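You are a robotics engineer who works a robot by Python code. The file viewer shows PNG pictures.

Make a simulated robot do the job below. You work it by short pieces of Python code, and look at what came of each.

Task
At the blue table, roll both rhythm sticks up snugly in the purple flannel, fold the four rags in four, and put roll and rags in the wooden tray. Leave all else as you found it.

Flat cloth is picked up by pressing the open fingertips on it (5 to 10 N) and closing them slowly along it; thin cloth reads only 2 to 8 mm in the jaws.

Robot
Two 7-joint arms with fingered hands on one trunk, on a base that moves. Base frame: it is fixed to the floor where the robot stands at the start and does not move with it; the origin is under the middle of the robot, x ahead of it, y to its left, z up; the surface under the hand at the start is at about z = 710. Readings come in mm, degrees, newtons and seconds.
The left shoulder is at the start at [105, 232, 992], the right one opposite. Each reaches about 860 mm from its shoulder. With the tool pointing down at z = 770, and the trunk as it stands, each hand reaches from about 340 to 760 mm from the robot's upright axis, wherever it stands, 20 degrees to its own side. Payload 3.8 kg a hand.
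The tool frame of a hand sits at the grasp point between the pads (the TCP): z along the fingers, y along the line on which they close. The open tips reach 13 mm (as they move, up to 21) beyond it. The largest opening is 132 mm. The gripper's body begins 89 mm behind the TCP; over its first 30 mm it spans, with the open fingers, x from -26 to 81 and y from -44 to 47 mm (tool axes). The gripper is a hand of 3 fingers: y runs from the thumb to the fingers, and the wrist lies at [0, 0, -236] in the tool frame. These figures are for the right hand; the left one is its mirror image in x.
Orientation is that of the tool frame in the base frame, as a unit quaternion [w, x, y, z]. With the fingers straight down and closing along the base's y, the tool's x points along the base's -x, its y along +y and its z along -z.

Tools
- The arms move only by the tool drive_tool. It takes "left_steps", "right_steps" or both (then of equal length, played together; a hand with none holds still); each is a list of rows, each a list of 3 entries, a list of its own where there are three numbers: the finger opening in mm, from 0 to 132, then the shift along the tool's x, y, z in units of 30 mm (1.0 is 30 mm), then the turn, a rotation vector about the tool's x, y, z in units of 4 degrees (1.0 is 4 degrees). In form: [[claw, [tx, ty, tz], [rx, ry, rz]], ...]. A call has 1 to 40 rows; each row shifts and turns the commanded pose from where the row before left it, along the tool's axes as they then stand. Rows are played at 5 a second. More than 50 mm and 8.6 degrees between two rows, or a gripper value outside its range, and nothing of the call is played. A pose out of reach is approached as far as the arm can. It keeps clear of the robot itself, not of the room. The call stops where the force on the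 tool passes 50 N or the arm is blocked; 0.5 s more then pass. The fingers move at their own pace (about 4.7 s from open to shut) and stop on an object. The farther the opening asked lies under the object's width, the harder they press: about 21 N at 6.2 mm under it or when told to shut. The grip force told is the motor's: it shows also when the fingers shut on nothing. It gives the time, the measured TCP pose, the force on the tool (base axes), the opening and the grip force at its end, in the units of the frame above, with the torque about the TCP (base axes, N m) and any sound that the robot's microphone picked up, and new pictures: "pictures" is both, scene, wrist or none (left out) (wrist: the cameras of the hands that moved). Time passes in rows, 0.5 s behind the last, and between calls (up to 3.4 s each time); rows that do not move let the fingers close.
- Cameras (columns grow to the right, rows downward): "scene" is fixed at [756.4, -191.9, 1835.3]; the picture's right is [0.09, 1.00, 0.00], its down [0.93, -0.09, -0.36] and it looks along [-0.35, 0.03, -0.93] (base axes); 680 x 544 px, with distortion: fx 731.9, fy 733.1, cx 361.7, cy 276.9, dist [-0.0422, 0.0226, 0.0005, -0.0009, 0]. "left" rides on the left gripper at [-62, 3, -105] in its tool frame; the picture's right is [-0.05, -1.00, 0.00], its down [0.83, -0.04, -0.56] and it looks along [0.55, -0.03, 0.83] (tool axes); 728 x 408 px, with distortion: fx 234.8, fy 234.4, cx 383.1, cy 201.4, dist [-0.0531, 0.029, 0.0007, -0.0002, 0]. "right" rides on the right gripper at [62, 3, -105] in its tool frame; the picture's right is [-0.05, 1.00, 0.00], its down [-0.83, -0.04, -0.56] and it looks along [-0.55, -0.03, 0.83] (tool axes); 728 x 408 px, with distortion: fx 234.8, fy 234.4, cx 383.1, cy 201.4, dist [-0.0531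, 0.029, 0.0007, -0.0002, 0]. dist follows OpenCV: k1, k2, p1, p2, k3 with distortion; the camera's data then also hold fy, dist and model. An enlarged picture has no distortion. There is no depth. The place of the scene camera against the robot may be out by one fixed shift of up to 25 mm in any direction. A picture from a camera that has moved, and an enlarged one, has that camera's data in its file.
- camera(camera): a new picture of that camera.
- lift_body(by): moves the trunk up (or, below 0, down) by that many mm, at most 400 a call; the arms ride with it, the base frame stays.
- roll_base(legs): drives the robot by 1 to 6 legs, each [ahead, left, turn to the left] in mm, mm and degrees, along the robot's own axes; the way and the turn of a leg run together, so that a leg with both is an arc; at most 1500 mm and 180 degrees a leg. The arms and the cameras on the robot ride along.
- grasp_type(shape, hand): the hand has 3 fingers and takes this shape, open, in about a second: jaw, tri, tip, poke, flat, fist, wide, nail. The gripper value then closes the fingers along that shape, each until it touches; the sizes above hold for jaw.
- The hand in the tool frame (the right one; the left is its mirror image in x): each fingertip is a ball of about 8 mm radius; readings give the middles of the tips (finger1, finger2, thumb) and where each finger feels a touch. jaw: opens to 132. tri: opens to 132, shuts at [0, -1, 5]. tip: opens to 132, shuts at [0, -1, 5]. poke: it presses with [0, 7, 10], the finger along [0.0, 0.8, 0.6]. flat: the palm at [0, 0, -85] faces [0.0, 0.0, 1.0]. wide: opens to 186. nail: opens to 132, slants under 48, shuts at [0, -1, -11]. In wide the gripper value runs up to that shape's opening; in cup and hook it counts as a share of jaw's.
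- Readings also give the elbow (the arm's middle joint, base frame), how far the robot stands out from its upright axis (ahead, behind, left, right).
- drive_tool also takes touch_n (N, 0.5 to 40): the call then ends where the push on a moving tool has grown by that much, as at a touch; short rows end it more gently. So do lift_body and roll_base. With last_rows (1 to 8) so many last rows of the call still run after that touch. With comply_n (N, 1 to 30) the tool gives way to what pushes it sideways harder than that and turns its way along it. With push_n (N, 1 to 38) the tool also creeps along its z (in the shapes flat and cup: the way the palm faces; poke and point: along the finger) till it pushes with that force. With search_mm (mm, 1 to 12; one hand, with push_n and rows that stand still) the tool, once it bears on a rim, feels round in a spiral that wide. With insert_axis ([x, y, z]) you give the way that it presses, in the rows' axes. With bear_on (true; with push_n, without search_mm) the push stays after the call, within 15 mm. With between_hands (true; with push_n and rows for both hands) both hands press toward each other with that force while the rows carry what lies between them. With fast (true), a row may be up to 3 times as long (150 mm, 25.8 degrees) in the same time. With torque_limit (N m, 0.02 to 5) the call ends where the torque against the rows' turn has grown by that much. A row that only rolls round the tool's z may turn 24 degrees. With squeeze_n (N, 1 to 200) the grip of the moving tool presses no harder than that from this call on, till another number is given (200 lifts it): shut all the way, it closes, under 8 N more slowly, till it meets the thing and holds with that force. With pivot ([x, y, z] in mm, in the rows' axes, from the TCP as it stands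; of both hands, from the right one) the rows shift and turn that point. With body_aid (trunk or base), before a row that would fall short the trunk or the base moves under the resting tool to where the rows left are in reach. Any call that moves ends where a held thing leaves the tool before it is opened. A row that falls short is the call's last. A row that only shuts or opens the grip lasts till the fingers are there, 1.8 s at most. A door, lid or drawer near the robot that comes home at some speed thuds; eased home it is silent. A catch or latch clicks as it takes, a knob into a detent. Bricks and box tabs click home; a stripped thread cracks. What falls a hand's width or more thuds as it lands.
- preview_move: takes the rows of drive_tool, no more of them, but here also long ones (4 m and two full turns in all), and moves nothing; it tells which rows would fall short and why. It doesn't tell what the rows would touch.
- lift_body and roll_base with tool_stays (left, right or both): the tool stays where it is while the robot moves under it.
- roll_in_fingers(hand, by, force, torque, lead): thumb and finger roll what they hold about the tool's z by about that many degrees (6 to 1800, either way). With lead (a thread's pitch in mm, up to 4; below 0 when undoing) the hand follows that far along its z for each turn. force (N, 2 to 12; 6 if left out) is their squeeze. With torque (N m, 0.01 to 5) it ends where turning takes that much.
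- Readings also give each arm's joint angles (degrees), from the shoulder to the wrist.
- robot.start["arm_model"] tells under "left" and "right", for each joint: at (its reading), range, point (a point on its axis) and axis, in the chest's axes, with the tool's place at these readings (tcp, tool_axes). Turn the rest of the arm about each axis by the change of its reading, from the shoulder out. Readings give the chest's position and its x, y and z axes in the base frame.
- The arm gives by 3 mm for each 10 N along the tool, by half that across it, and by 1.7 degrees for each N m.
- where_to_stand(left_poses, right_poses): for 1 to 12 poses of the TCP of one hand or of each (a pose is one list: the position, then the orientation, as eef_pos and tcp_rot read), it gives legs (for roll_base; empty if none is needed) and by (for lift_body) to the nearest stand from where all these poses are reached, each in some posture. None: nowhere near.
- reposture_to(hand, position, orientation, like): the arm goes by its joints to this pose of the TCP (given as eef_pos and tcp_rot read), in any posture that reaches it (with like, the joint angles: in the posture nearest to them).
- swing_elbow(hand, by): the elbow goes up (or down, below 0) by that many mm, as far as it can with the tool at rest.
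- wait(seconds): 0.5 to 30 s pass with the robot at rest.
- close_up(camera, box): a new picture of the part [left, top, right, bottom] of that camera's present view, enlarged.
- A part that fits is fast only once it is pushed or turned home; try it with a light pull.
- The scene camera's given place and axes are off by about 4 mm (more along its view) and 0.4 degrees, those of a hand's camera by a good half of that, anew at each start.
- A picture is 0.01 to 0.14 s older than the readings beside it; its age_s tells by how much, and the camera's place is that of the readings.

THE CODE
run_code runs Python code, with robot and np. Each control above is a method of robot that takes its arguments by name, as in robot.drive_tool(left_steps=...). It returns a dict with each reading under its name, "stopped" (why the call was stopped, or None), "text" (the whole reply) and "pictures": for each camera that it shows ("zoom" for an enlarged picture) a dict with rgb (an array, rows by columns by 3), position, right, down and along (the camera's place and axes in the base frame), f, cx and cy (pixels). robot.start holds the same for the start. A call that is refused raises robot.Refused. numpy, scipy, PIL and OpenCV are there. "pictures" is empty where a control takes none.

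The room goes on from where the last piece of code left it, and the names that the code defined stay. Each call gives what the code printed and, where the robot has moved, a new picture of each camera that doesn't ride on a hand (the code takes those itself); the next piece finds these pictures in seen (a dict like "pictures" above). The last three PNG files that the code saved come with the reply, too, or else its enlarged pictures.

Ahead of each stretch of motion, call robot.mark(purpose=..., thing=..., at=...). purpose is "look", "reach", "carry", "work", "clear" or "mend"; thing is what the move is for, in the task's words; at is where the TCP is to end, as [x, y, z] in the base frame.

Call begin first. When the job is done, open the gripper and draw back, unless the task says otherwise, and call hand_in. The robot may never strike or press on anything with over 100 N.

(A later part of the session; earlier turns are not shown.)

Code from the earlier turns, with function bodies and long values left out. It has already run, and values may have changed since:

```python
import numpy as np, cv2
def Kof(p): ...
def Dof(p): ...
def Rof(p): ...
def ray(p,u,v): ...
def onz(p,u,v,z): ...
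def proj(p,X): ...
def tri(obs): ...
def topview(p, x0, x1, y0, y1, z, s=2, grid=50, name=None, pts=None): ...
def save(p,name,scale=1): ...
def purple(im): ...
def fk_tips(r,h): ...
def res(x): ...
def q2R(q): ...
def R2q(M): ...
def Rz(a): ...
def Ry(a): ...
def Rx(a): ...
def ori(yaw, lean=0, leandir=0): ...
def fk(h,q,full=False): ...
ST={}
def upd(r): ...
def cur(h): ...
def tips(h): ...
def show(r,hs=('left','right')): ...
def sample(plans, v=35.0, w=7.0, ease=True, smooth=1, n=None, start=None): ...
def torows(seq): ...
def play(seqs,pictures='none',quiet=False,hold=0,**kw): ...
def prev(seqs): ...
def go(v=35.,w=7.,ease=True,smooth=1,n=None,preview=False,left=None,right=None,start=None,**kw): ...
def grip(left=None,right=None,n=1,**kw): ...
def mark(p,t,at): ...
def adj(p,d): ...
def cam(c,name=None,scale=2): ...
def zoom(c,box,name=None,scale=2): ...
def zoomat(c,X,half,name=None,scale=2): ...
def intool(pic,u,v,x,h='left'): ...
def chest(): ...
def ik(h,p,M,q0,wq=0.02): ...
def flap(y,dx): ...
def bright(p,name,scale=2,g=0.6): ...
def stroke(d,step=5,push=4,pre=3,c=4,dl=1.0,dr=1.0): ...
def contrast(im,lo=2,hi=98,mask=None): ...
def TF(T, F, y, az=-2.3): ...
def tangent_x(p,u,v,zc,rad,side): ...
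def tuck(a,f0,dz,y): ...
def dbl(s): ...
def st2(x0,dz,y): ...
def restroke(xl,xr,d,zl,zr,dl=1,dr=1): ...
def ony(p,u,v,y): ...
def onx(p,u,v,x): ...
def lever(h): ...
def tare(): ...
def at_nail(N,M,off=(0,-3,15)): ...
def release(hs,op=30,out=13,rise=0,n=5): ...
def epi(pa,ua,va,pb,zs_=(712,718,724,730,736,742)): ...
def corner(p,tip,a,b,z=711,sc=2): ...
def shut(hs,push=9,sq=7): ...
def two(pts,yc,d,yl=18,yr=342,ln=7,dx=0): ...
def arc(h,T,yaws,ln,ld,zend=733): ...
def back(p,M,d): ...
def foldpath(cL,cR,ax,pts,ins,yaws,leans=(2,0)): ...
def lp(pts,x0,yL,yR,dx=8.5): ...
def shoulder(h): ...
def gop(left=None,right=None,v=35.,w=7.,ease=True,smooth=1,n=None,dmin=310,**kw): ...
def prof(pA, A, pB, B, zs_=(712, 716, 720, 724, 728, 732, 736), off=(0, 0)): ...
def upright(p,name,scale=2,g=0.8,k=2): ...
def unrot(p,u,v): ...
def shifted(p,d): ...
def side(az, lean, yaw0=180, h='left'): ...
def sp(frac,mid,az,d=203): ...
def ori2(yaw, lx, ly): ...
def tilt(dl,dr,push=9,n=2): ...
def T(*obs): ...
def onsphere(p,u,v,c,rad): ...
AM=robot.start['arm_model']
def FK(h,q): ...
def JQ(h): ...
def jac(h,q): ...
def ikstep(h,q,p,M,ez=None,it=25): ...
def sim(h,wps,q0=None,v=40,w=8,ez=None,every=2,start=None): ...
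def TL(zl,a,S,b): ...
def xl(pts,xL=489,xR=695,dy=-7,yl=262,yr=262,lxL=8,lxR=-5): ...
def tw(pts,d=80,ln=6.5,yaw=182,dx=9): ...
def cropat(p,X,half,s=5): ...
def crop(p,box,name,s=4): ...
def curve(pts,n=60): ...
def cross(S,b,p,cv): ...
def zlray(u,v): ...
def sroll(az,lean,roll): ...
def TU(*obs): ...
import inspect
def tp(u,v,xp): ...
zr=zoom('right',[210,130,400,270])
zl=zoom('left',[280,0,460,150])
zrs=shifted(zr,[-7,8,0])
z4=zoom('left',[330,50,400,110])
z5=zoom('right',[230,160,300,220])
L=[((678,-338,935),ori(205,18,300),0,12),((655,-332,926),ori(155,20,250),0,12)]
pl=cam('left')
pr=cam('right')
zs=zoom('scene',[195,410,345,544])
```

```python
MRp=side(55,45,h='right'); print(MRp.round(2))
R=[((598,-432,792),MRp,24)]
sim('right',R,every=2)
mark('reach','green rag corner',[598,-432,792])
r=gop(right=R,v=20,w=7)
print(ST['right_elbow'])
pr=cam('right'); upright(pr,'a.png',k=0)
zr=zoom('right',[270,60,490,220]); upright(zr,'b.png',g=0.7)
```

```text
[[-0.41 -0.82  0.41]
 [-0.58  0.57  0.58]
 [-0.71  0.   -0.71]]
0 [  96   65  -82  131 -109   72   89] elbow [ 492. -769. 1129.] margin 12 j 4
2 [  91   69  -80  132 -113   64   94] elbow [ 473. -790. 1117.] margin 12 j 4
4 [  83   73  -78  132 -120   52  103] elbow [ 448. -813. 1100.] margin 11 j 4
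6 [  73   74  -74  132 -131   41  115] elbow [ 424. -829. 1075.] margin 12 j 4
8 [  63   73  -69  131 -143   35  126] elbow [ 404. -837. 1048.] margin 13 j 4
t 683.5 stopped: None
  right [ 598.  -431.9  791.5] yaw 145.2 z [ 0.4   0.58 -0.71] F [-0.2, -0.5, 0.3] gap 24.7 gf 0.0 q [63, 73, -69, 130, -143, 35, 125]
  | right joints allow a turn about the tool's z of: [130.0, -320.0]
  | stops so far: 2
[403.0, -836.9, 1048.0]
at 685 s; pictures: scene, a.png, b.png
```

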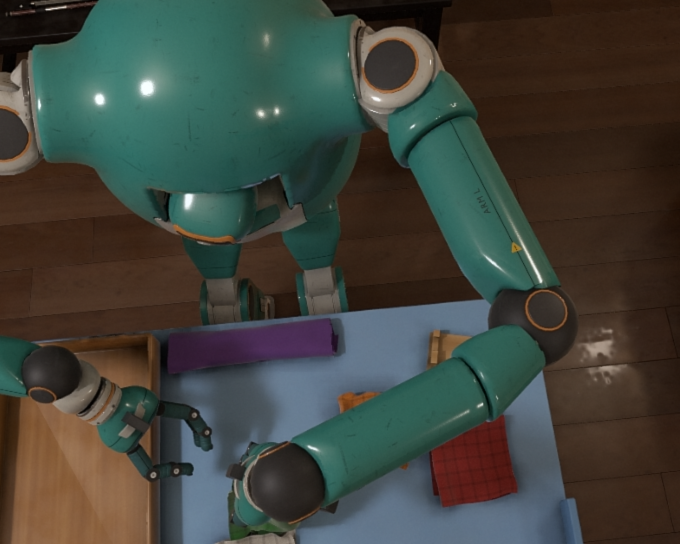

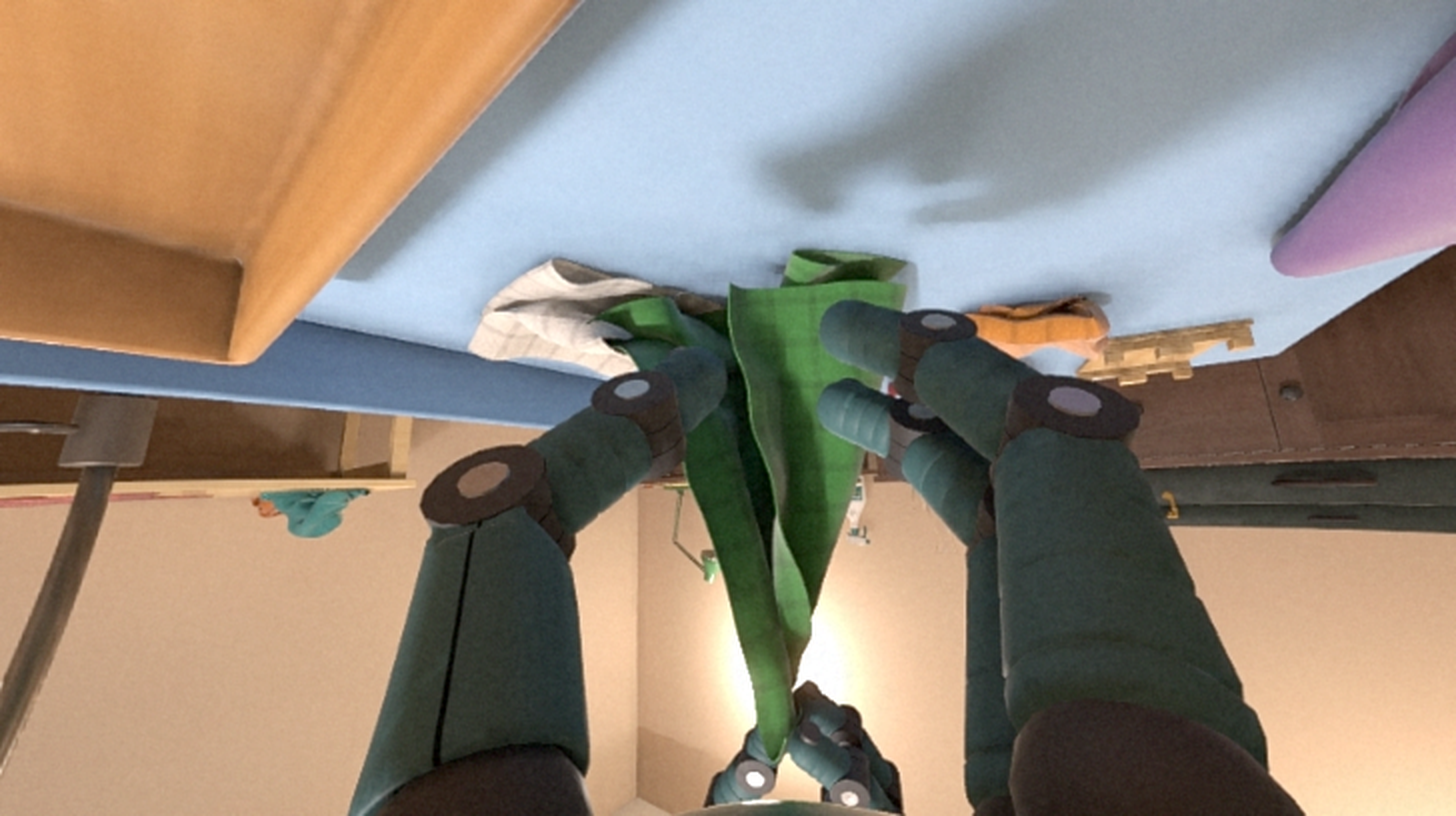

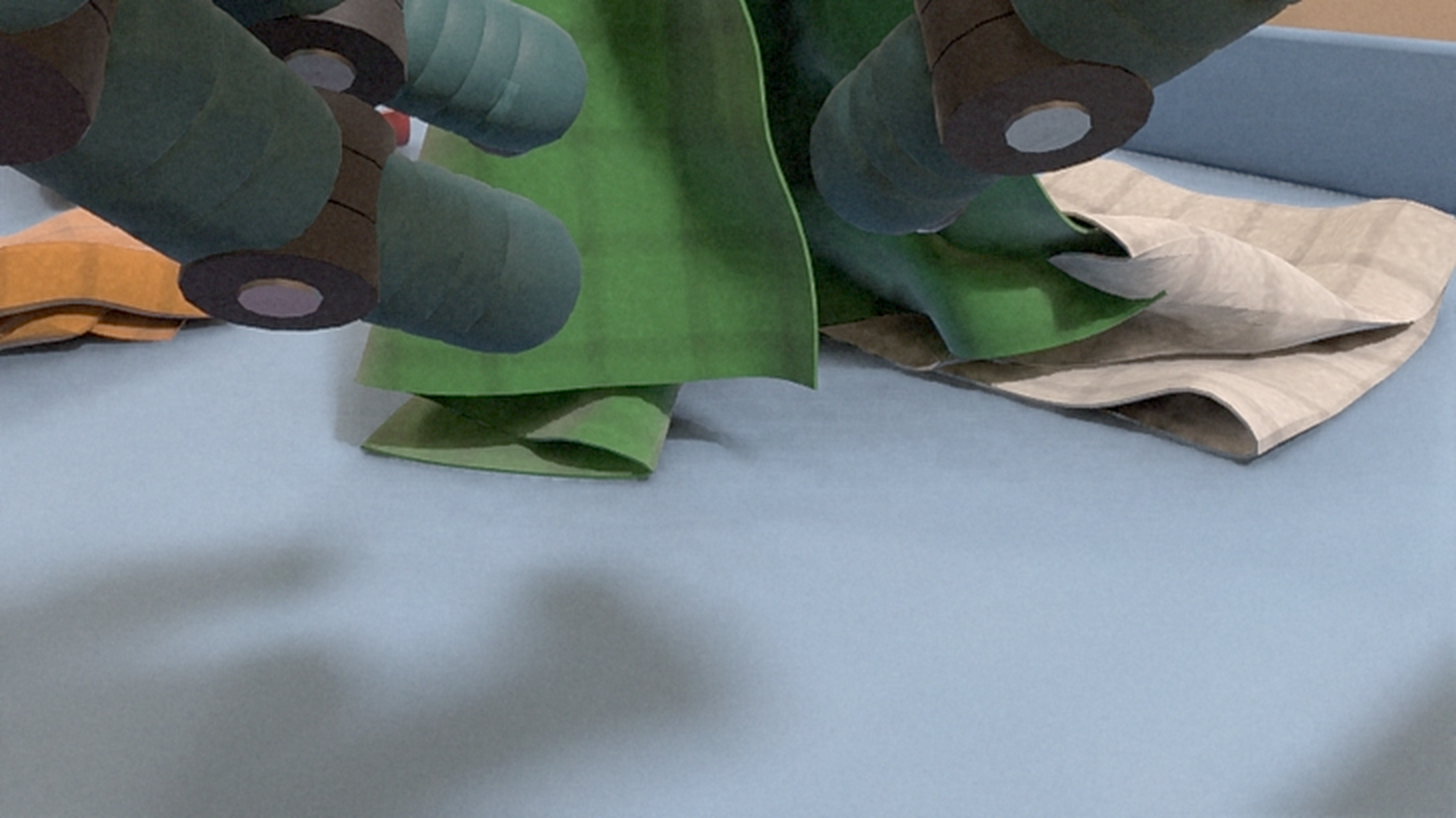

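```python
zs=zoom('scene',[205,440,285,544]); bright(zs,'a.png',2,0.55)
zl=zoom('left',[340,60,460,170]); upright(zl,'b.png',g=0.7)
zrs=shifted(zr,[-7,8,0])
u_,v_=unrot(zr,817,390)
for z in (720,730,740,750,760):
    X=onz(zrs,u_,v_,z); a=np.array(proj(zs,X))*2; b=np.array(proj(zl,X))*2
    print(z,X.round(),'scene',a.round(),'left',(np.array([1456,816])-b).round())
print(zs['rgb'].shape)
```

```text
720 [ 659. -362.  720.] scene [[682. 673.]] left [[770. 766.]]
730 [ 645. -378.  730.] scene [[555. 578.]] left [[816. 609.]]
740 [ 632. -393.  740.] scene [[427. 482.]] left [[858. 463.]]
750 [ 618. -409.  750.] scene [[298. 386.]] left [[897. 326.]]
760 [ 604. -424.  760.] scene [[168. 288.]] left [[934. 199.]]
(545, 680, 3)
at 685 s; pictures: a.png, b.png
```

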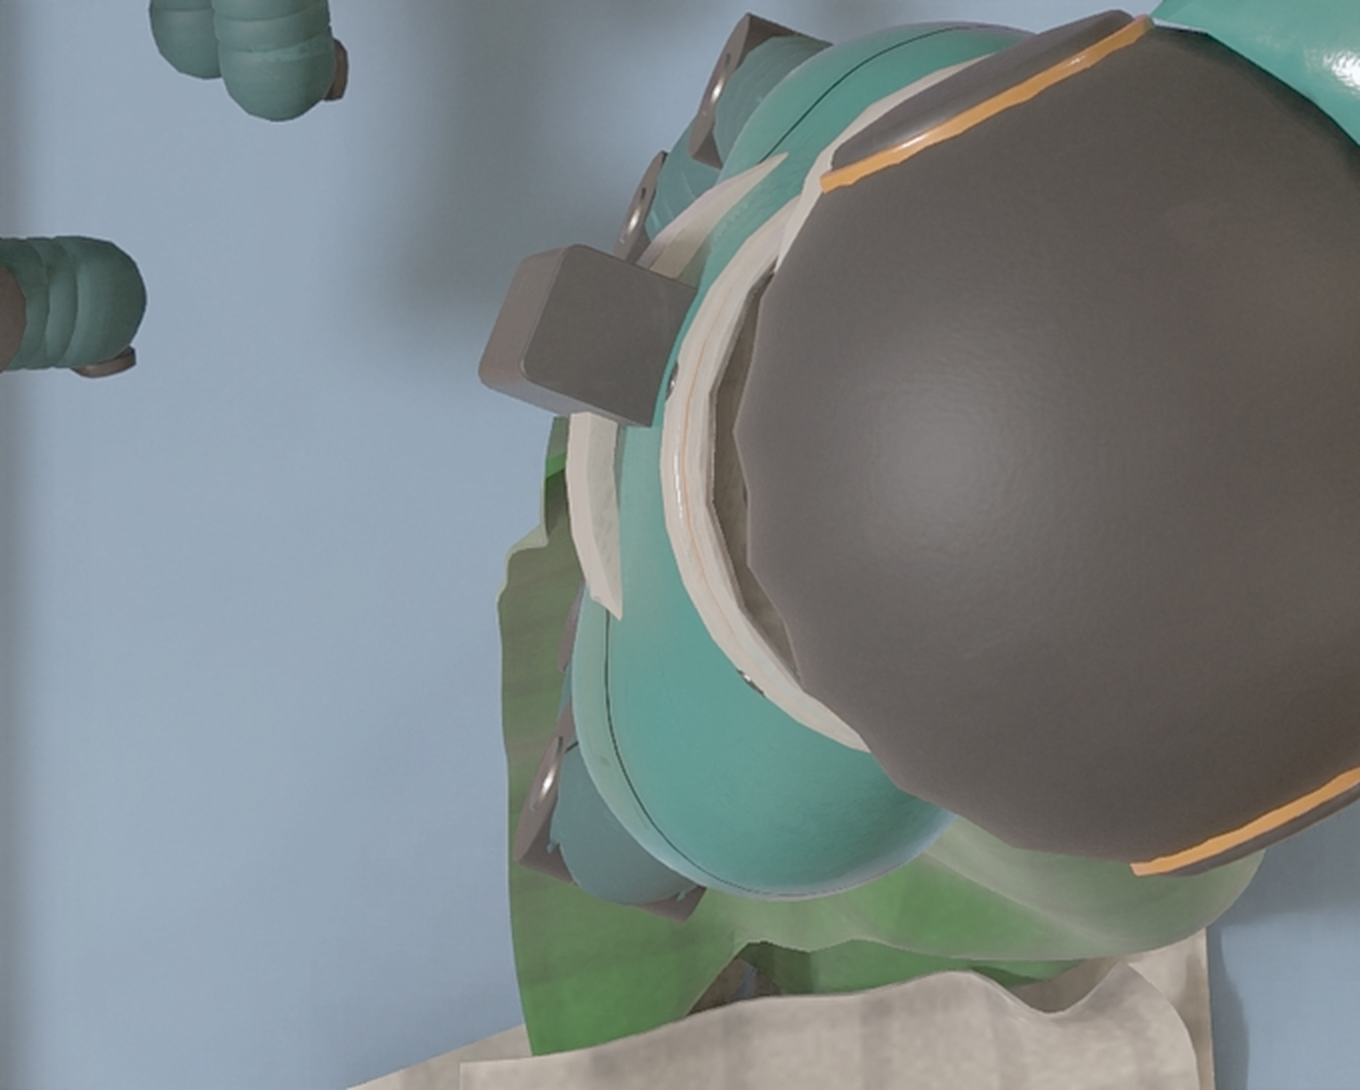

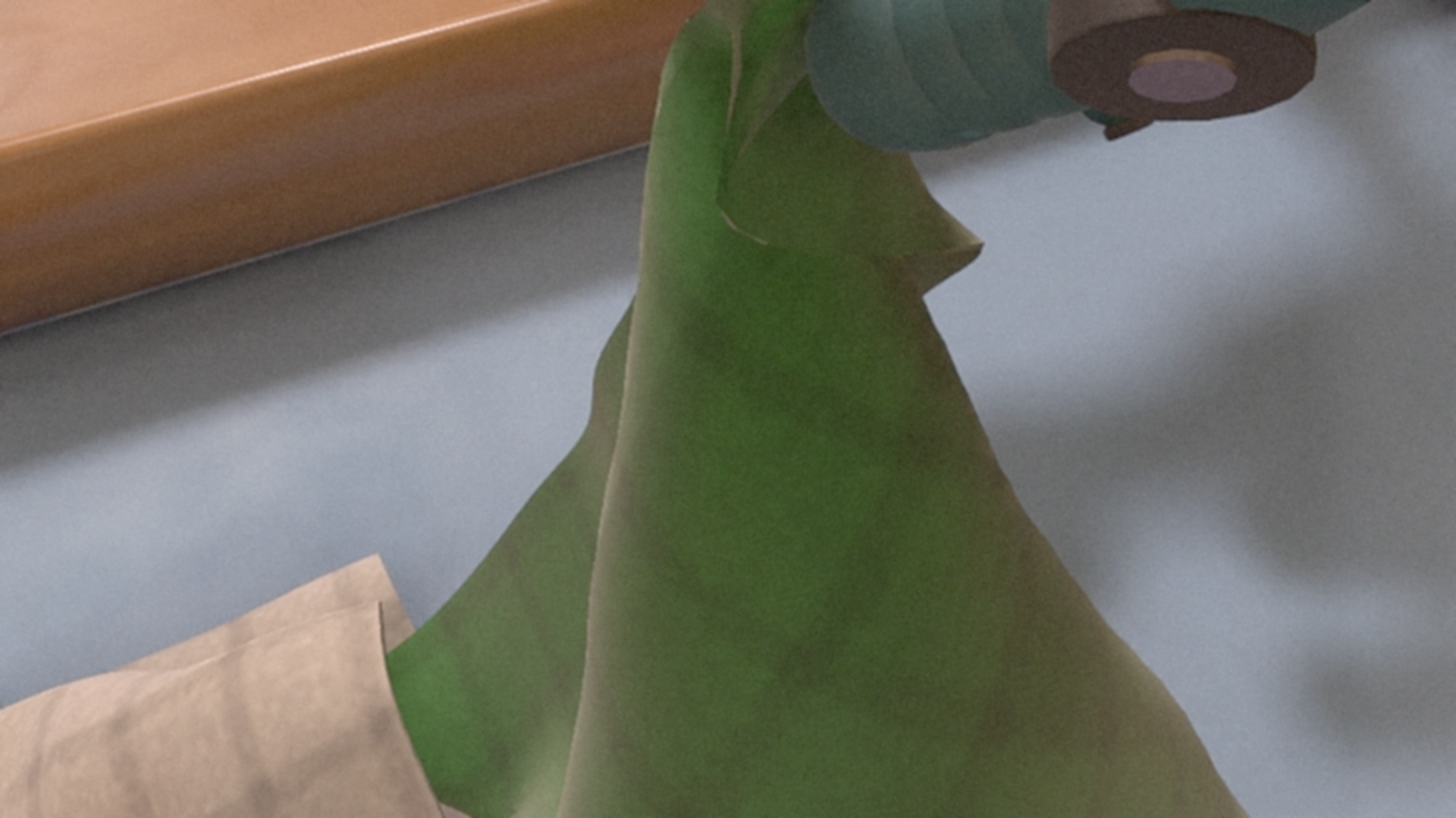

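```python
def rs(az,lean,roll): return side(az,lean,h='right')@Rz(roll)
for ro in (0,-60,60): 
    M_=rs(75,50,ro); print(ro,'cam dir',M_[:,0].round(2))
R=[((615,-440,797),rs(68,50,-60),22),((635,-445,790),rs(83,56,-120),22),((655,-445,775),rs(97,62,-179),22)]
sim('right',R,every=2)
L=[((652,-332,934),ori(138,20,235),0)]
sim('left',L,every=2)
go(left=L,right=R,preview=True)
```

```text
0 cam dir [-0.17 -0.62 -0.77]
-60 cam dir [ 0.75 -0.53 -0.38]
60 cam dir [-0.92 -0.09 -0.38]
0 [  63   73  -69  130 -143   35  125] elbow [ 404. -837. 1048.] margin 13 j 4
2 [  66   75  -73  129 -143   30  115] elbow [ 406. -838. 1059.] margin 14 j 4
4 [  71   76  -80  127 -143   23  100] elbow [ 412. -838. 1077.] margin 16 j 4
6 [  78   77  -89  125 -142   15   86] elbow [ 421. -834. 1097.] margin 19 j 4
8 [  88   77 -100  122 -142    8   73] elbow [ 435. -825. 1121.] margin 21 j 4
10 [  94   76 -108  119 -147    1   63] elbow [ 446. -816. 1136.] margin 17 j 5
12 [  95   75 -111  116 -154   -6   55] elbow [ 449. -813. 1136.] margin 9 j 5
14 [  95   74 -111  112 -162  -12   48] elbow [ 453. -810. 1133.] margin 1 j 5
16 [  95   73 -110  107 -169  -18   40] elbow [ 458. -806. 1130.] margin -5 j 5
18 [  94   72 -109  103 -176  -23   31] elbow [ 462. -801. 1125.] margin -12 j 5
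20 [  89   70 -103   99 -181  -29   19] elbow [ 461. -802. 1106.] margin -16 j 5
22 [  85   69  -98   93 -185  -35    6] elbow [ 462. -799. 1088.] margin -20 j 5
24 [  82   66  -94   88 -189  -42   -7] elbow [ 465. -793. 1073.] margin -24 j 5
26 [  81   63  -91   82 -193  -48  -19] elbow [ 470. -784. 1060.] margin -28 j 5
27 [  80   63  -90   81 -194  -50  -22] elbow [ 472. -781. 1057.] margin -29 j 5
0 [ 100   45  -64   92  100  -82 -137] elbow [ 544.    7. 1117.] margin 33 j 6
2 [ 100   44  -63   89  102  -84 -146] elbow [ 5.460e+02 -1.000e+00  1.117e+03] margin 25 j 7
4 [ 101   42  -63   87  104  -87 -156] elbow [ 549.  -10. 1118.] margin 16 j 7
preview: every row is in reach
left fingertips at the last pose, as now bent (base frame): [[655.0, -323.0, 923.0], [638.0, -338.0, 932.0], [657.0, -339.0, 930.0]]
right fingertips at the last pose, as now bent (base frame): [[611.0, -450.0, 776.0], [595.0, -435.0, 785.0], [630.0, -430.0, 808.0]]
at 685 s; pictures: scene
```

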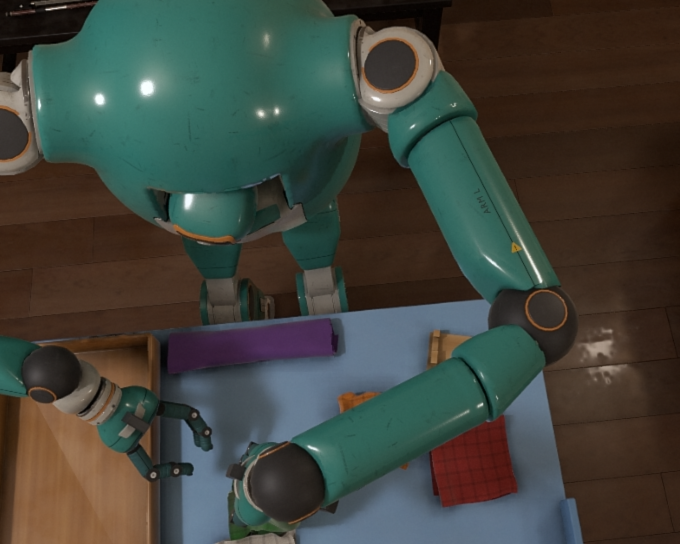

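```python
print(np.array(AM['right']['range']).T)
def solve(h,p,M,q0,ez,n=60):
    q=np.array(q0,float)
    for i in range(n): q,el=ikstep(h,q,np.array(p,float),M,ez=ez)
    return q,el
for az,ln in [(80,55),(95,55),(95,62),(110,60)]:
    for ez in (880,950,1020,1100,1170):
        q,el=solve('right',(652,-380,748),rs(az,ln,180),[80,63,-90,81,-194,-50,-22],ez)
        alt=q.copy(); alt[4]+=180; alt[5]*=-1; alt[6]-=180
        print(az,ln,ez,q.round().astype(int),alt[4:].round(),el.round())
```

```text
[[ -66.  -23. -147.    2. -164. -115. -172.]
 [ 170.  147.  147.  144.  164.  115.  172.]]
80 55 880 [  42   40  -29   97 -276  -56   37] [ -96.   56. -143.] [ 372. -740.  880.]
80 55 950 [  54   53  -52   97 -260  -37   36] [ -80.   37. -144.] [ 414. -779.  950.]
80 55 1020 [  71   60  -78   98 -235  -21   22] [ -55.   21. -158.] [ 457. -782. 1020.]
80 55 1100 [  96   58 -114   98 -150  -15  -49] [  30.   15. -229.] [ 508. -745. 1100.]
80 55 1170 [ 118   38 -154   97  -95  -42  -83] [  85.   42. -263.] [ 554. -628. 1170.]
95 55 880 [  47   34  -25   84 -269  -72   20] [ -89.   72. -160.] [ 402. -709.  880.]
95 55 950 [  59   49  -51   85 -247  -53   15] [ -67.   53. -165.] [ 440. -753.  950.]
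95 55 1020 [  75   56  -79   86 -220  -39    1] [ -40.   39. -179.] [ 478. -758. 1020.]
95 55 1100 [  98   53 -116   85 -171  -33  -34] [   9.   33. -214.] [ 523. -719. 1100.]
95 55 1170 [ 121   23 -170   84 -100  -62  -74] [  80.   62. -254.] [ 560. -551. 1168.]
95 62 880 [  47   35  -26   80 -259  -70   12] [ -79.   70. -168.] [ 399. -713.  880.]
95 62 950 [  59   49  -54   81 -233  -52    3] [ -53.   52. -177.] [ 439. -754.  950.]
95 62 1020 [  76   55  -85   81 -201  -41  -17] [ -21.   41. -197.] [ 481. -754. 1020.]
95 62 1100 [ 100   49 -127   81 -149  -43  -53] [  31.   43. -233.] [ 532. -699. 1100.]
95 62 1170 [ 118   33 -160   81 -109  -59  -76] [  71.   59. -256.] [ 558. -606. 1161.]
110 60 880 [  54   25  -16   66 -270  -92    1] [ -90.   92. -179.] [ 434. -653.  880.]
110 60 950 [  65   42  -53   66 -236  -71   -5] [ -56.   71. -185.] [ 470. -711.  950.]
110 60 1020 [  81   47  -87   67 -205  -60  -20] [ -25.   60. -200.] [ 507. -712. 1020.]
110 60 1100 [ 104   39 -135   66 -153  -60  -49] [  27.   60. -229.] [ 551. -646. 1100.]
110 60 1170 [ 119   24 -169   68 -114  -71  -71] [  66.   71. -251.] [ 561. -559. 1154.]
at 685 s; pictures: none, as the robot has not moved
```

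```python
MRp=rs(100,58,-166)
pP=np.array([655,-384,748.]); pA=pP-MRp[:,2]*55+[0,0,5]
print(pA.round(),MRp.round(2))
qA,el=solve('right',pA,MRp,[56,45,-45,85,-75,60,-150],935); print(qA.round(),el.round())
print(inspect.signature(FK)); f=FK('right',JQ('right')); print([np.round(x) if not isinstance(x,(list,tuple)) else len(x) for x in f])
q0=JQ('right')
for t in np.linspace(0,1,11):
    f=FK('right',q0+(qA-q0)*t); p,M=f[0],f[1]
    print(round(t,1),p.round(),'z',M[:,2].round(2),'cam low',min((p+M@np.array([81,y,z]))[2] for y in(-20,25) for z in(-89,-125)).round(),(p+M@np.array([81,0,-100])).round())
print('approach'); qP=sim('right',[(pP,MRp,22)],q0=qA,start={'right':(pA,MRp,22)},every=2)
```

```text
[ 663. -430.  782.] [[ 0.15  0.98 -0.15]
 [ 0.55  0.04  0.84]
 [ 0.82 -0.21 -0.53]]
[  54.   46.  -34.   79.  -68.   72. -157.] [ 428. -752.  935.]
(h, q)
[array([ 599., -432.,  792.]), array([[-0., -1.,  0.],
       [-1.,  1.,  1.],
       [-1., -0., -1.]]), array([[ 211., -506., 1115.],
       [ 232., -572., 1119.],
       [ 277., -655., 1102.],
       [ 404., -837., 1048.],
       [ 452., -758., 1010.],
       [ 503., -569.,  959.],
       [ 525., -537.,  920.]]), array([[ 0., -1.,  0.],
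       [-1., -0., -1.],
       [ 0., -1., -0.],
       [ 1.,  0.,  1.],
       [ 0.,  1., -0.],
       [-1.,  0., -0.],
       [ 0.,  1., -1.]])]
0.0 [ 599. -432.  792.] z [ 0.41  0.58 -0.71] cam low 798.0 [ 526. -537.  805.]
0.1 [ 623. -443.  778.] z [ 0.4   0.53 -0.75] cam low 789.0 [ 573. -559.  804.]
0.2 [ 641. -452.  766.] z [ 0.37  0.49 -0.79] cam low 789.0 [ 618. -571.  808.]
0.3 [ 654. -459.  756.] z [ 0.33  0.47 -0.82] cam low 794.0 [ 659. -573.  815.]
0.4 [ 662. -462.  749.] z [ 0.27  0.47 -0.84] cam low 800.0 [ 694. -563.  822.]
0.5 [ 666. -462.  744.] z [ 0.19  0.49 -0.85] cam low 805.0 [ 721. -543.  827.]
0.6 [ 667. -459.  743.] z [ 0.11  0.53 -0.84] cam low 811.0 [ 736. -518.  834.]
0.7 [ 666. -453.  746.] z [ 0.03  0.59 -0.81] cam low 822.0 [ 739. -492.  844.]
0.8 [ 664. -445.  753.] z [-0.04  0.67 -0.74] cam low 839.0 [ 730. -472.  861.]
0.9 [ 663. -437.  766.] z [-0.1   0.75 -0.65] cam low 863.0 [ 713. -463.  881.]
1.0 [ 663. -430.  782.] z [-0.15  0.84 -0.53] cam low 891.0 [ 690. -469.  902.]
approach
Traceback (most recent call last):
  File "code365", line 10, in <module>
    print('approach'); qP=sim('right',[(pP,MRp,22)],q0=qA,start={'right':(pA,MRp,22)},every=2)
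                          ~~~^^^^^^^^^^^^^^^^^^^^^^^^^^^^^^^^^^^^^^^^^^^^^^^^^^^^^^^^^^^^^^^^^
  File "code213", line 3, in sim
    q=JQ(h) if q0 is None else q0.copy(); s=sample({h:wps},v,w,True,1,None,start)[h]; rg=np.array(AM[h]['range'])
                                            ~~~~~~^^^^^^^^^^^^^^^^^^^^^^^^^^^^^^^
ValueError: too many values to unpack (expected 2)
at 685 s; pictures: none, as the robot has not moved
```

```python
pA=np.array([660,-445,840.])
qA,el=solve('right',pA,MRp,qA,985); print(qA.round(),el.round())
for t in np.linspace(0,1,11):
    f=FK('right',q0+(qA-q0)*t); p,M=f[0],f[1]
    pts=[p+M@np.array(a) for a in [(81,-20,-89),(81,25,-89),(81,25,-125),(81,-20,-125),(22,53,-47),(-22,53,-47),(0,-58,-45),(0,0,13)]]
    k=int(np.argmin([a[2] for a in pts])); print(round(t,1),p.round(),'low',pts[k].round())
print('approach'); qP=sim('right',[(pP-MRp[:,2]*35,MRp,22),(pP,MRp,22)],q0=qA,start={'right':(pA,MRp)},every=2)
print('spread'); 
SR=[((630,-395,800),rs(75,48,-175),0),((560,-395,880),rs(35,25,-180),0),((505,-392,935),ori2(268,-5,0),0)]
sim('right',SR,q0=qP,start={'right':(pP,MRp)},every=3)
```

```text
[  59.   57.  -40.   86.  -58.   69. -154.] [ 434. -786.  985.]
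0.0 [ 599. -432.  792.] low [ 604. -424.  783.]
0.1 [ 618. -445.  780.] low [ 623. -439.  770.]
0.2 [ 633. -457.  771.] low [ 637. -450.  760.]
0.3 [ 643. -465.  764.] low [ 646. -459.  753.]
0.4 [ 649. -470.  761.] low [ 652. -464.  750.]
0.5 [ 652. -471.  762.] low [ 654. -465.  751.]
0.6 [ 653. -469.  767.] low [ 654. -462.  756.]
0.7 [ 654. -464.  777.] low [ 654. -456.  767.]
0.8 [ 655. -457.  793.] low [ 654. -449.  783.]
0.9 [ 656. -450.  814.] low [ 655. -441.  805.]
1.0 [ 660. -445.  840.] low [ 658. -434.  833.]
approach
0 [  59   57  -40   86  -58   69 -154] elbow [ 434. -786.  985.] margin 17 j 7
2 [  58   51  -43   81  -61   66 -158] elbow [ 437. -764.  958.] margin 14 j 7
4 [  58   45  -46   78  -65   63 -159] elbow [ 442. -736.  936.] margin 12 j 7
spread
0 [  58   45  -46   78  -65   63 -159] elbow [ 442. -736.  936.] margin 12 j 7
3 [  57   60  -51  108  -88   41 -121] elbow [ 417. -801.  985.] margin 35 j 4
6 [  61   62  -51  130 -122   58  -66] elbow [ 429. -803. 1008.] margin 14 j 4
9 [  74   52  -52  139 -124   91  -33] elbow [ 485. -747. 1017.] margin 5 j 4
12 [  81   44  -48  134 -107  107  -11] elbow [ 519. -697. 1030.] margin 7 j 6
15 [ 85  39 -45 126 -91 115   9] elbow [ 534. -665. 1039.] margin 0 j 6
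16 [ 86  38 -44 124 -88 115  13] elbow [ 535. -661. 1041.] margin 0 j 6
at 685 s; pictures: none, as the robot has not moved
```

```python
mark('work','green rag',[652,-332,934])
r=gop(left=L,v=12,w=7)
mark('reach','green rag corner',pA.tolist())
r=upd(robot.reposture_to(hand='right',position=pA.tolist(),orientation=list(R2q(MRp)),like=qA.tolist())); show(r)
print(ST['right_elbow'])
prA=pr=cam('right'); upright(pr,'a.png',k=0)
pl=cam('left'); upright(pl,'b.png')
```

```text
t 685.8 stopped: None
  left [ 652.7 -331.6  933.8] yaw 138.2 z [-0.2  -0.28 -0.94] F [1.0, -0.5, -0.3] gap 0.0 gf 9.2 q [100, 42, -62, 86, 103, -88, -156]
  | left joints allow a turn about the tool's z of: [10.0, -360.0]
  | stops so far: 2
t 691.8 stopped: None
  left [ 653.  -331.6  933.7] yaw 138.3 z [-0.2  -0.28 -0.94] F [0.7, -0.4, 0.0] gap 0.0 gf 9.2 q [100, 42, -62, 86, 103, -88, -156]
  right [ 660.2 -445.7  839.9] yaw 2.5 z [-0.15  0.84 -0.53] F [0.1, -0.9, 0.3] gap 24.2 gf 0.1 q [59, 56, -38, 86, -60, 70, -153]
  | stops so far: 2
[431.9, -785.0, 980.2]
at 692 s; pictures: scene, a.png, b.png
```

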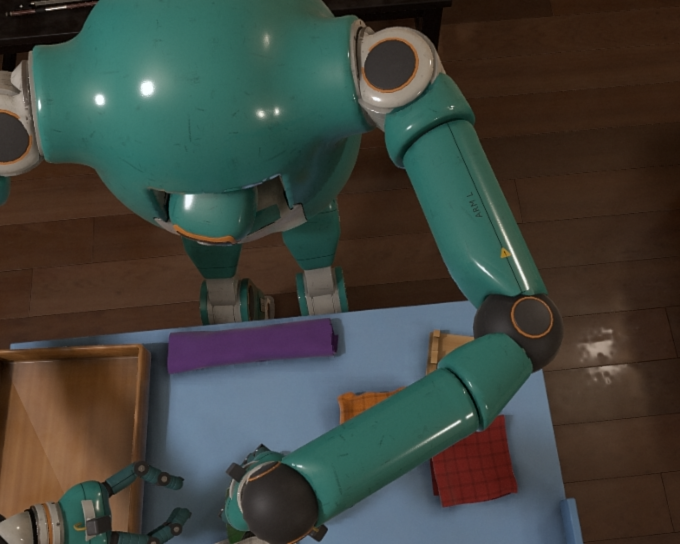

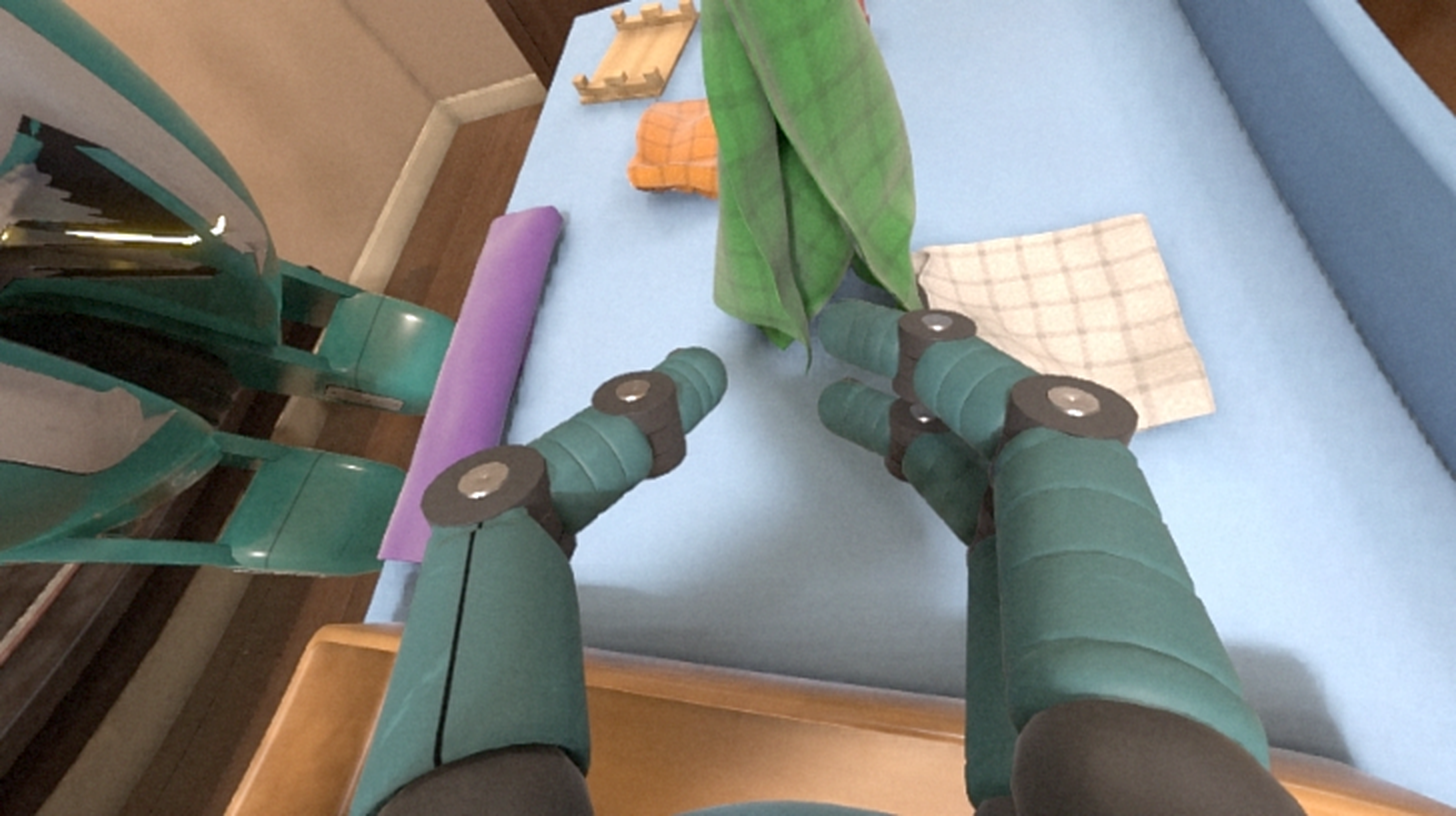

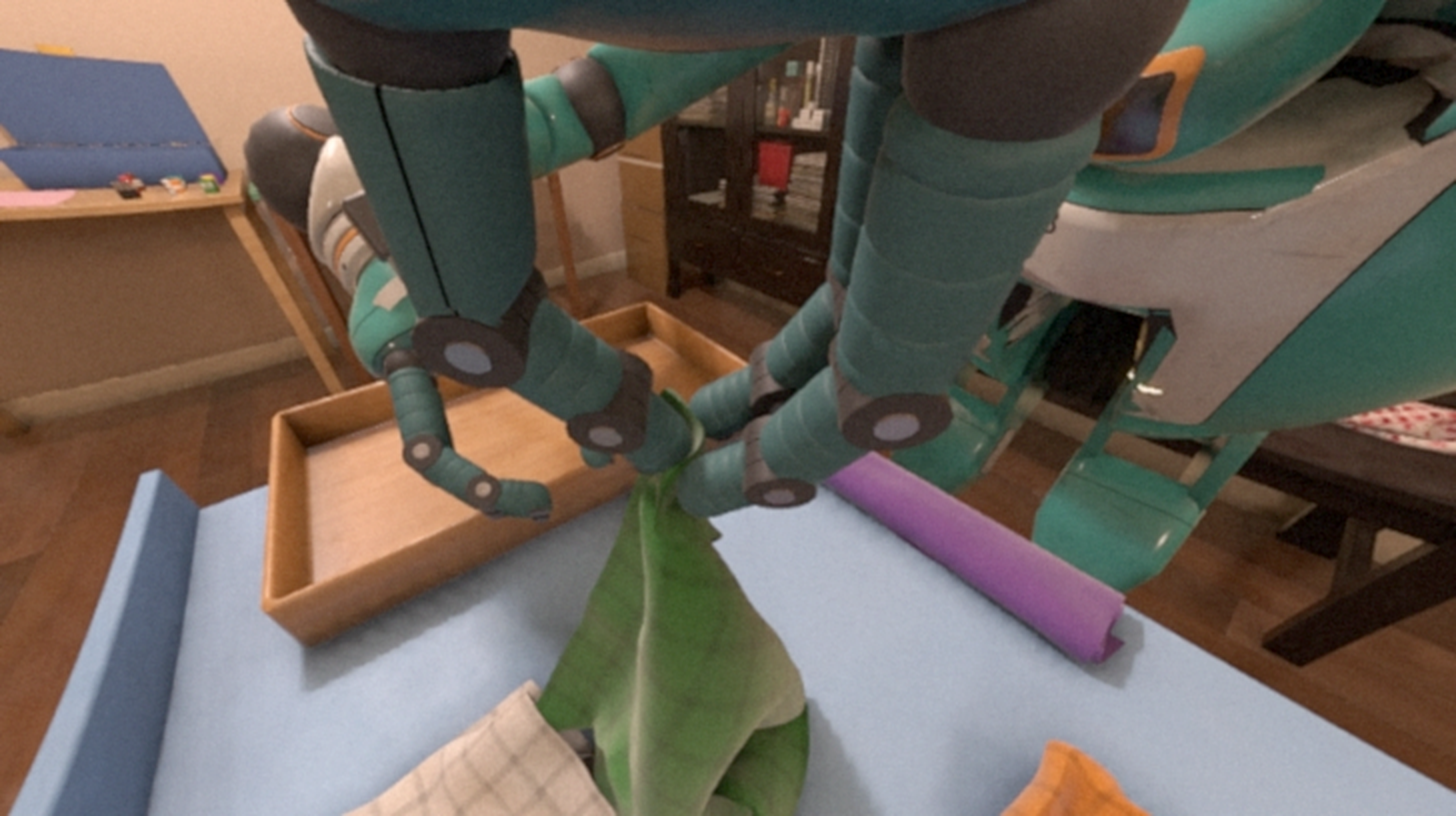

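```python
print(r['text'][-900:])
ps2=cam('scene'); bright(ps2,'a.png',2)
S0=robot.start['pictures']['scene']
bright(S0,'b.png',2)
zr=zoom('right',[330,110,470,210]); bright(zr,'c.png',2,0.7)
```

```text
eft_finger_gap: 0.0
left_gripper_force: 9.2
left_shape: jaw
left_fingertips: [[-11.4, 5.1, 7.4], [12.4, 7.0, 6.2], [-0.4, -7.9, 5.8]]
left_joint angles: [100.5, 41.9, -62.3, 86.4, 103.4, -87.9, -155.9]
left_elbow: [549.1, -9.8, 1115.0]
right_eef_pos: [660.2, -445.7, 839.9]
right_tcp_rot: [-0.408, 0.64, 0.596, 0.263]
right_force: [0.1, -0.9, 0.3]
right_ft_torque: [0.05, 0.01, 0.01]
right_finger_gap: 24.2
right_gripper_force: 0.1
right_shape: jaw
right_fingertips: [[11.5, 19.7, 5.1], [-12.2, 20.4, 5.5], [-0.1, -20.8, 4.5]]
right_joint angles: [58.6, 55.8, -38.1, 86.0, -59.5, 70.2, -153.3]
right_elbow: [431.9, -785.0, 980.2]
trunk travel left (down, up): [-420.0, 62.0]
robot x, y, heading: [164.5, -337.7, 0.1]
stands out: [590.0, 280.0, 390.0, 530.0]
chest position: [192.1, -332.0, 1122.1]
chest axes: [[0.9338, 0.0017, -0.3577], [-0.0018, 1.0, 0.0], [0.3577, 0.0007, 0.9338]]
stops so far: 2
at 692 s; pictures: a.png, b.png, c.png
```

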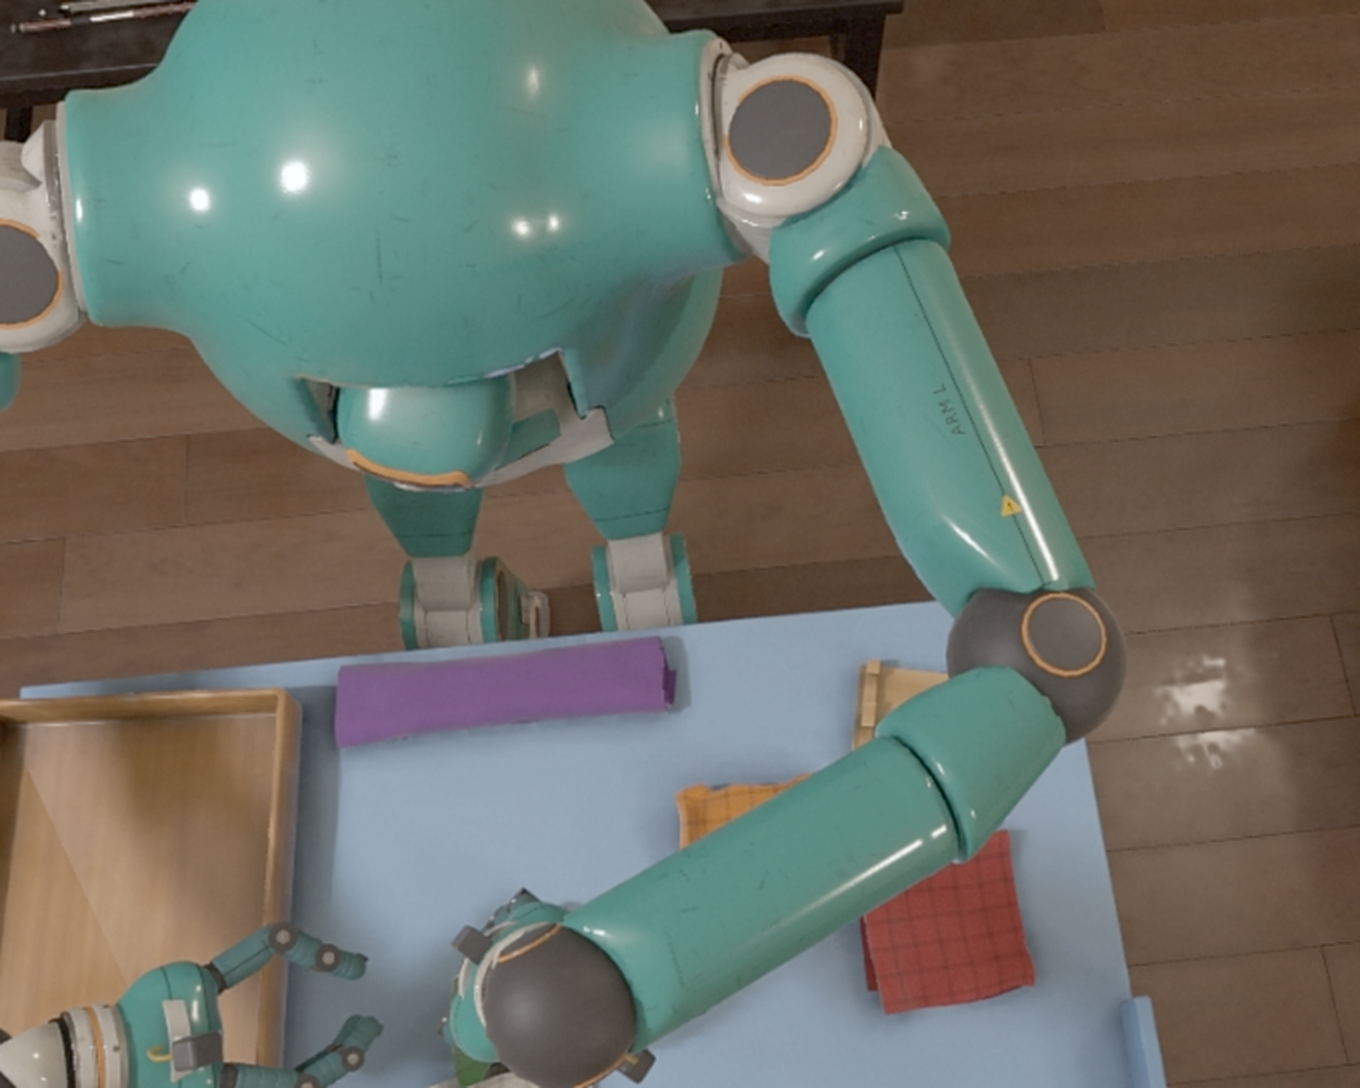

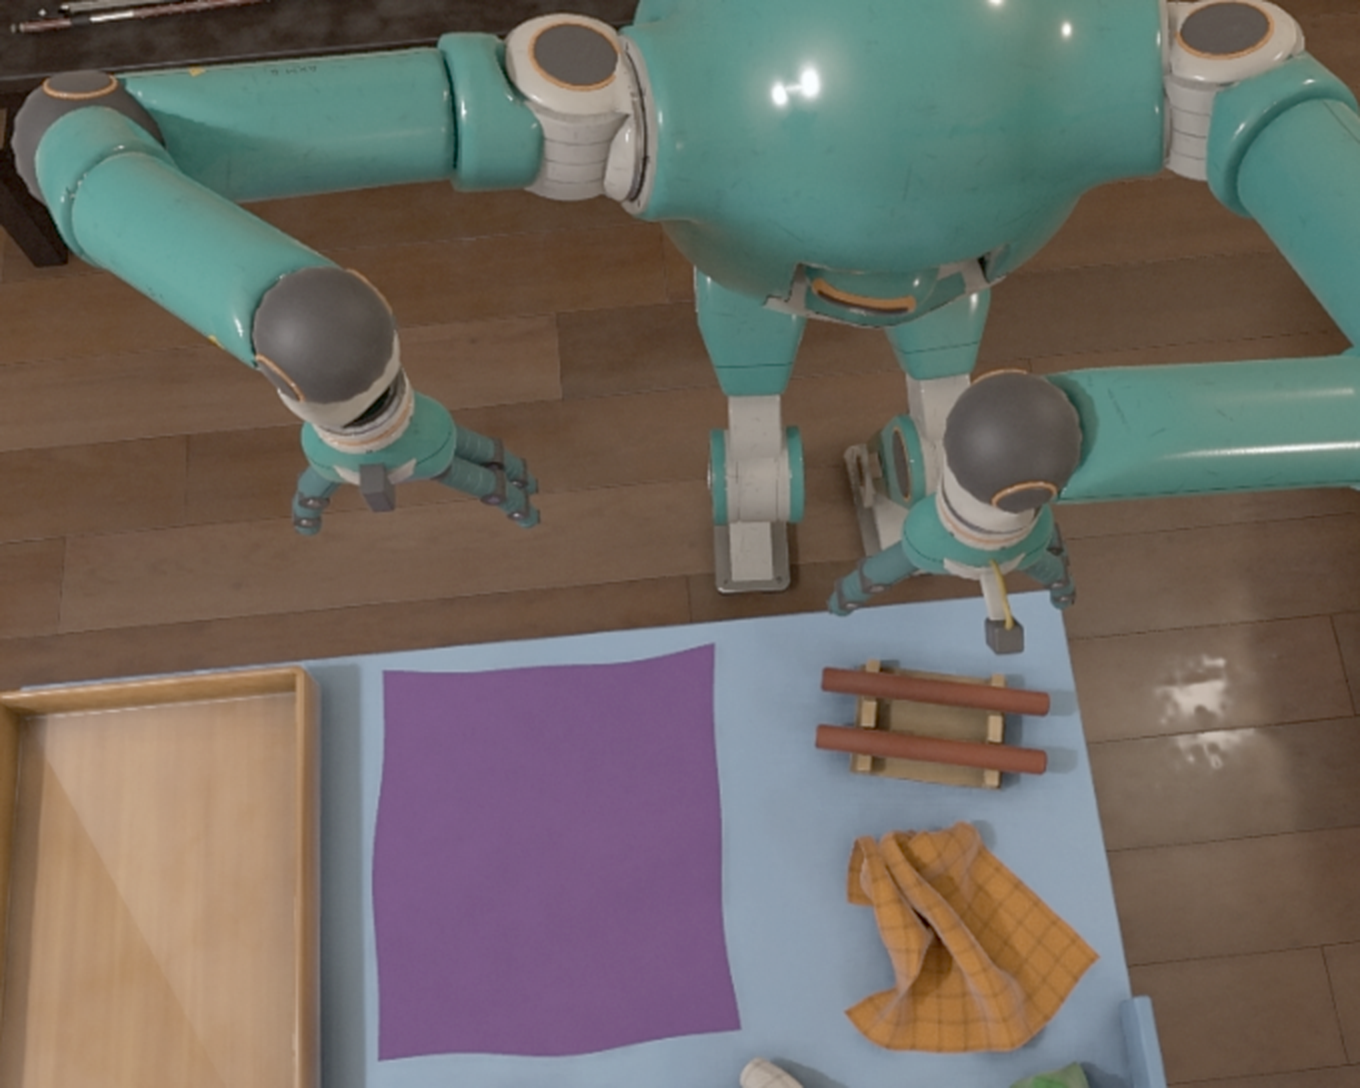

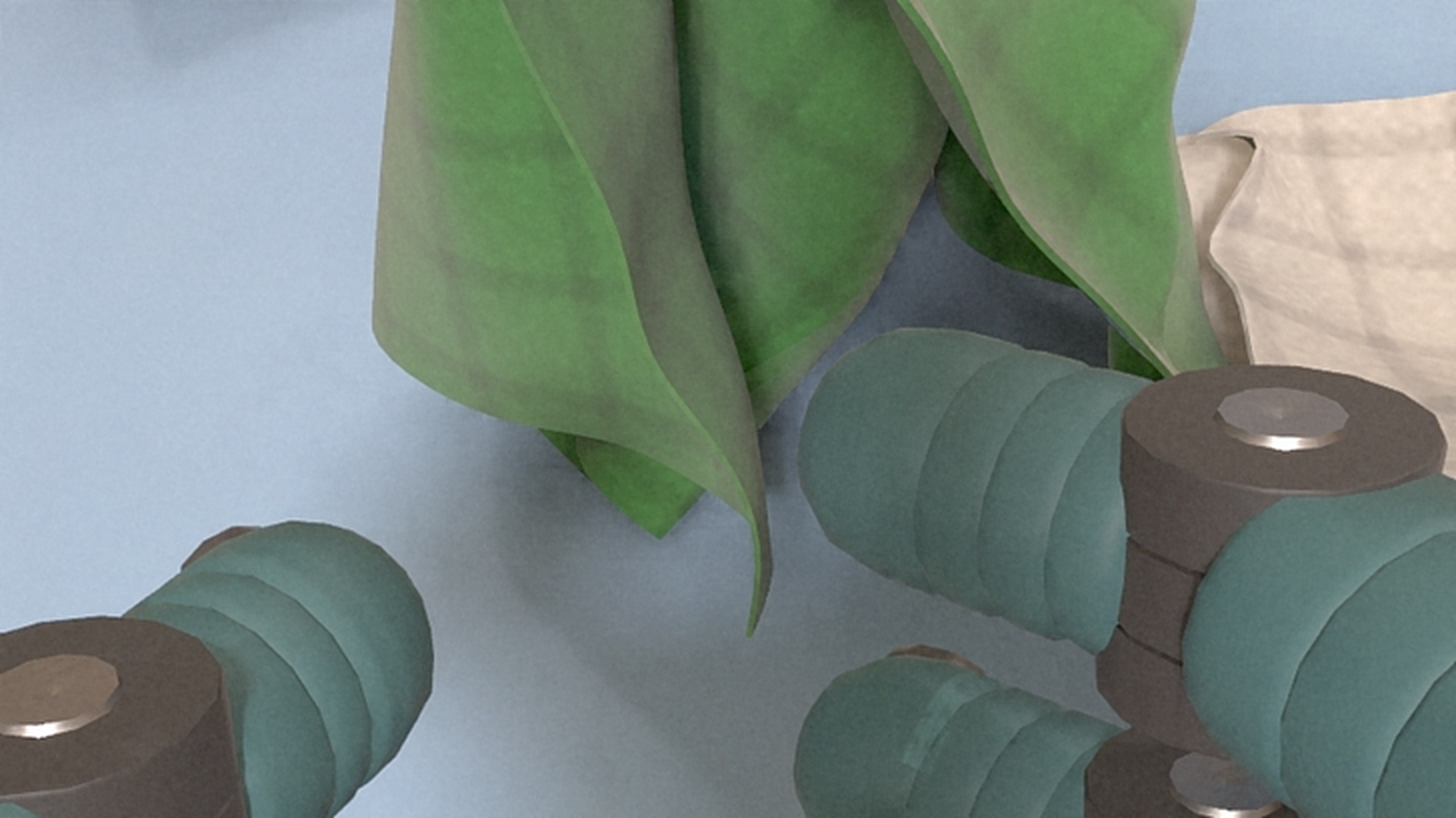

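```python
def rim(p,pts): return [onz(p,u/2,v/2,755)[:2].round(1) for u,v in pts]
a=rim(S0,[(306,668),(308,1080),(10,695)]); b=rim(ps2,[(286,689),(266,1060),(5,703)])
print(a,b)
ang=lambda p,q: np.degrees(np.arctan2(*(q-p)[::-1]))
print(ang(a[0],a[1]),ang(b[0],b[1]),ang(a[0],a[2]),ang(b[0],b[2]))
print('left cam far corners',[onz(pl,*unrot(pl,u,v),755).round() for u,v in[(262,603),(272,412),(645,302)]])
```

```text
[array([ 411.4, -482.3]), array([ 712. , -479.3]), array([ 412.4, -709.9])] [array([ 411. , -501.9]), array([ 681. , -516.2]), array([ 399.8, -718.8])]
0.571795183473218 -3.03172162964777 -89.7482626940634 -92.9559395940803
left cam far corners [array([ 822., -547.,  755.]), array([ 807., -794.,  755.]), array([ 386., -764.,  755.])]
at 692 s; pictures: none, as the robot has not moved
```

```python
a=rim(ps2,[(306,668),(308,1080),(10,695)]); print(a,b, np.array(ps2['position'])-np.array(S0['position']))
th=np.radians(ang(b[0],b[1])-ang(a[0],a[1])); c0=np.array([598,-608.]); Rm=np.array([[np.cos(th),-np.sin(th)],[np.sin(th),np.cos(th)]])
c1=b[0]+Rm@(c0-a[0]); print('turn',np.degrees(th),'centre shift',c1-c0,np.linalg.norm(c1-c0))
topview(prA,350,880,-620,-420,755,s=2,grid=50,name='a.png')
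```

```text
[array([ 395.8, -486.5]), array([ 697.3, -486.7]), array([ 393.7, -715.3])] [array([ 411. , -501.9]), array([ 681. , -516.2]), array([ 399.8, -718.8])] [-8.87733286 -1.1605856   0.50163227]
turn -2.993714484633463 centre shift [  8.57854362 -25.79436408] 27.18346241408154
at 692 s; pictures: a.png
```

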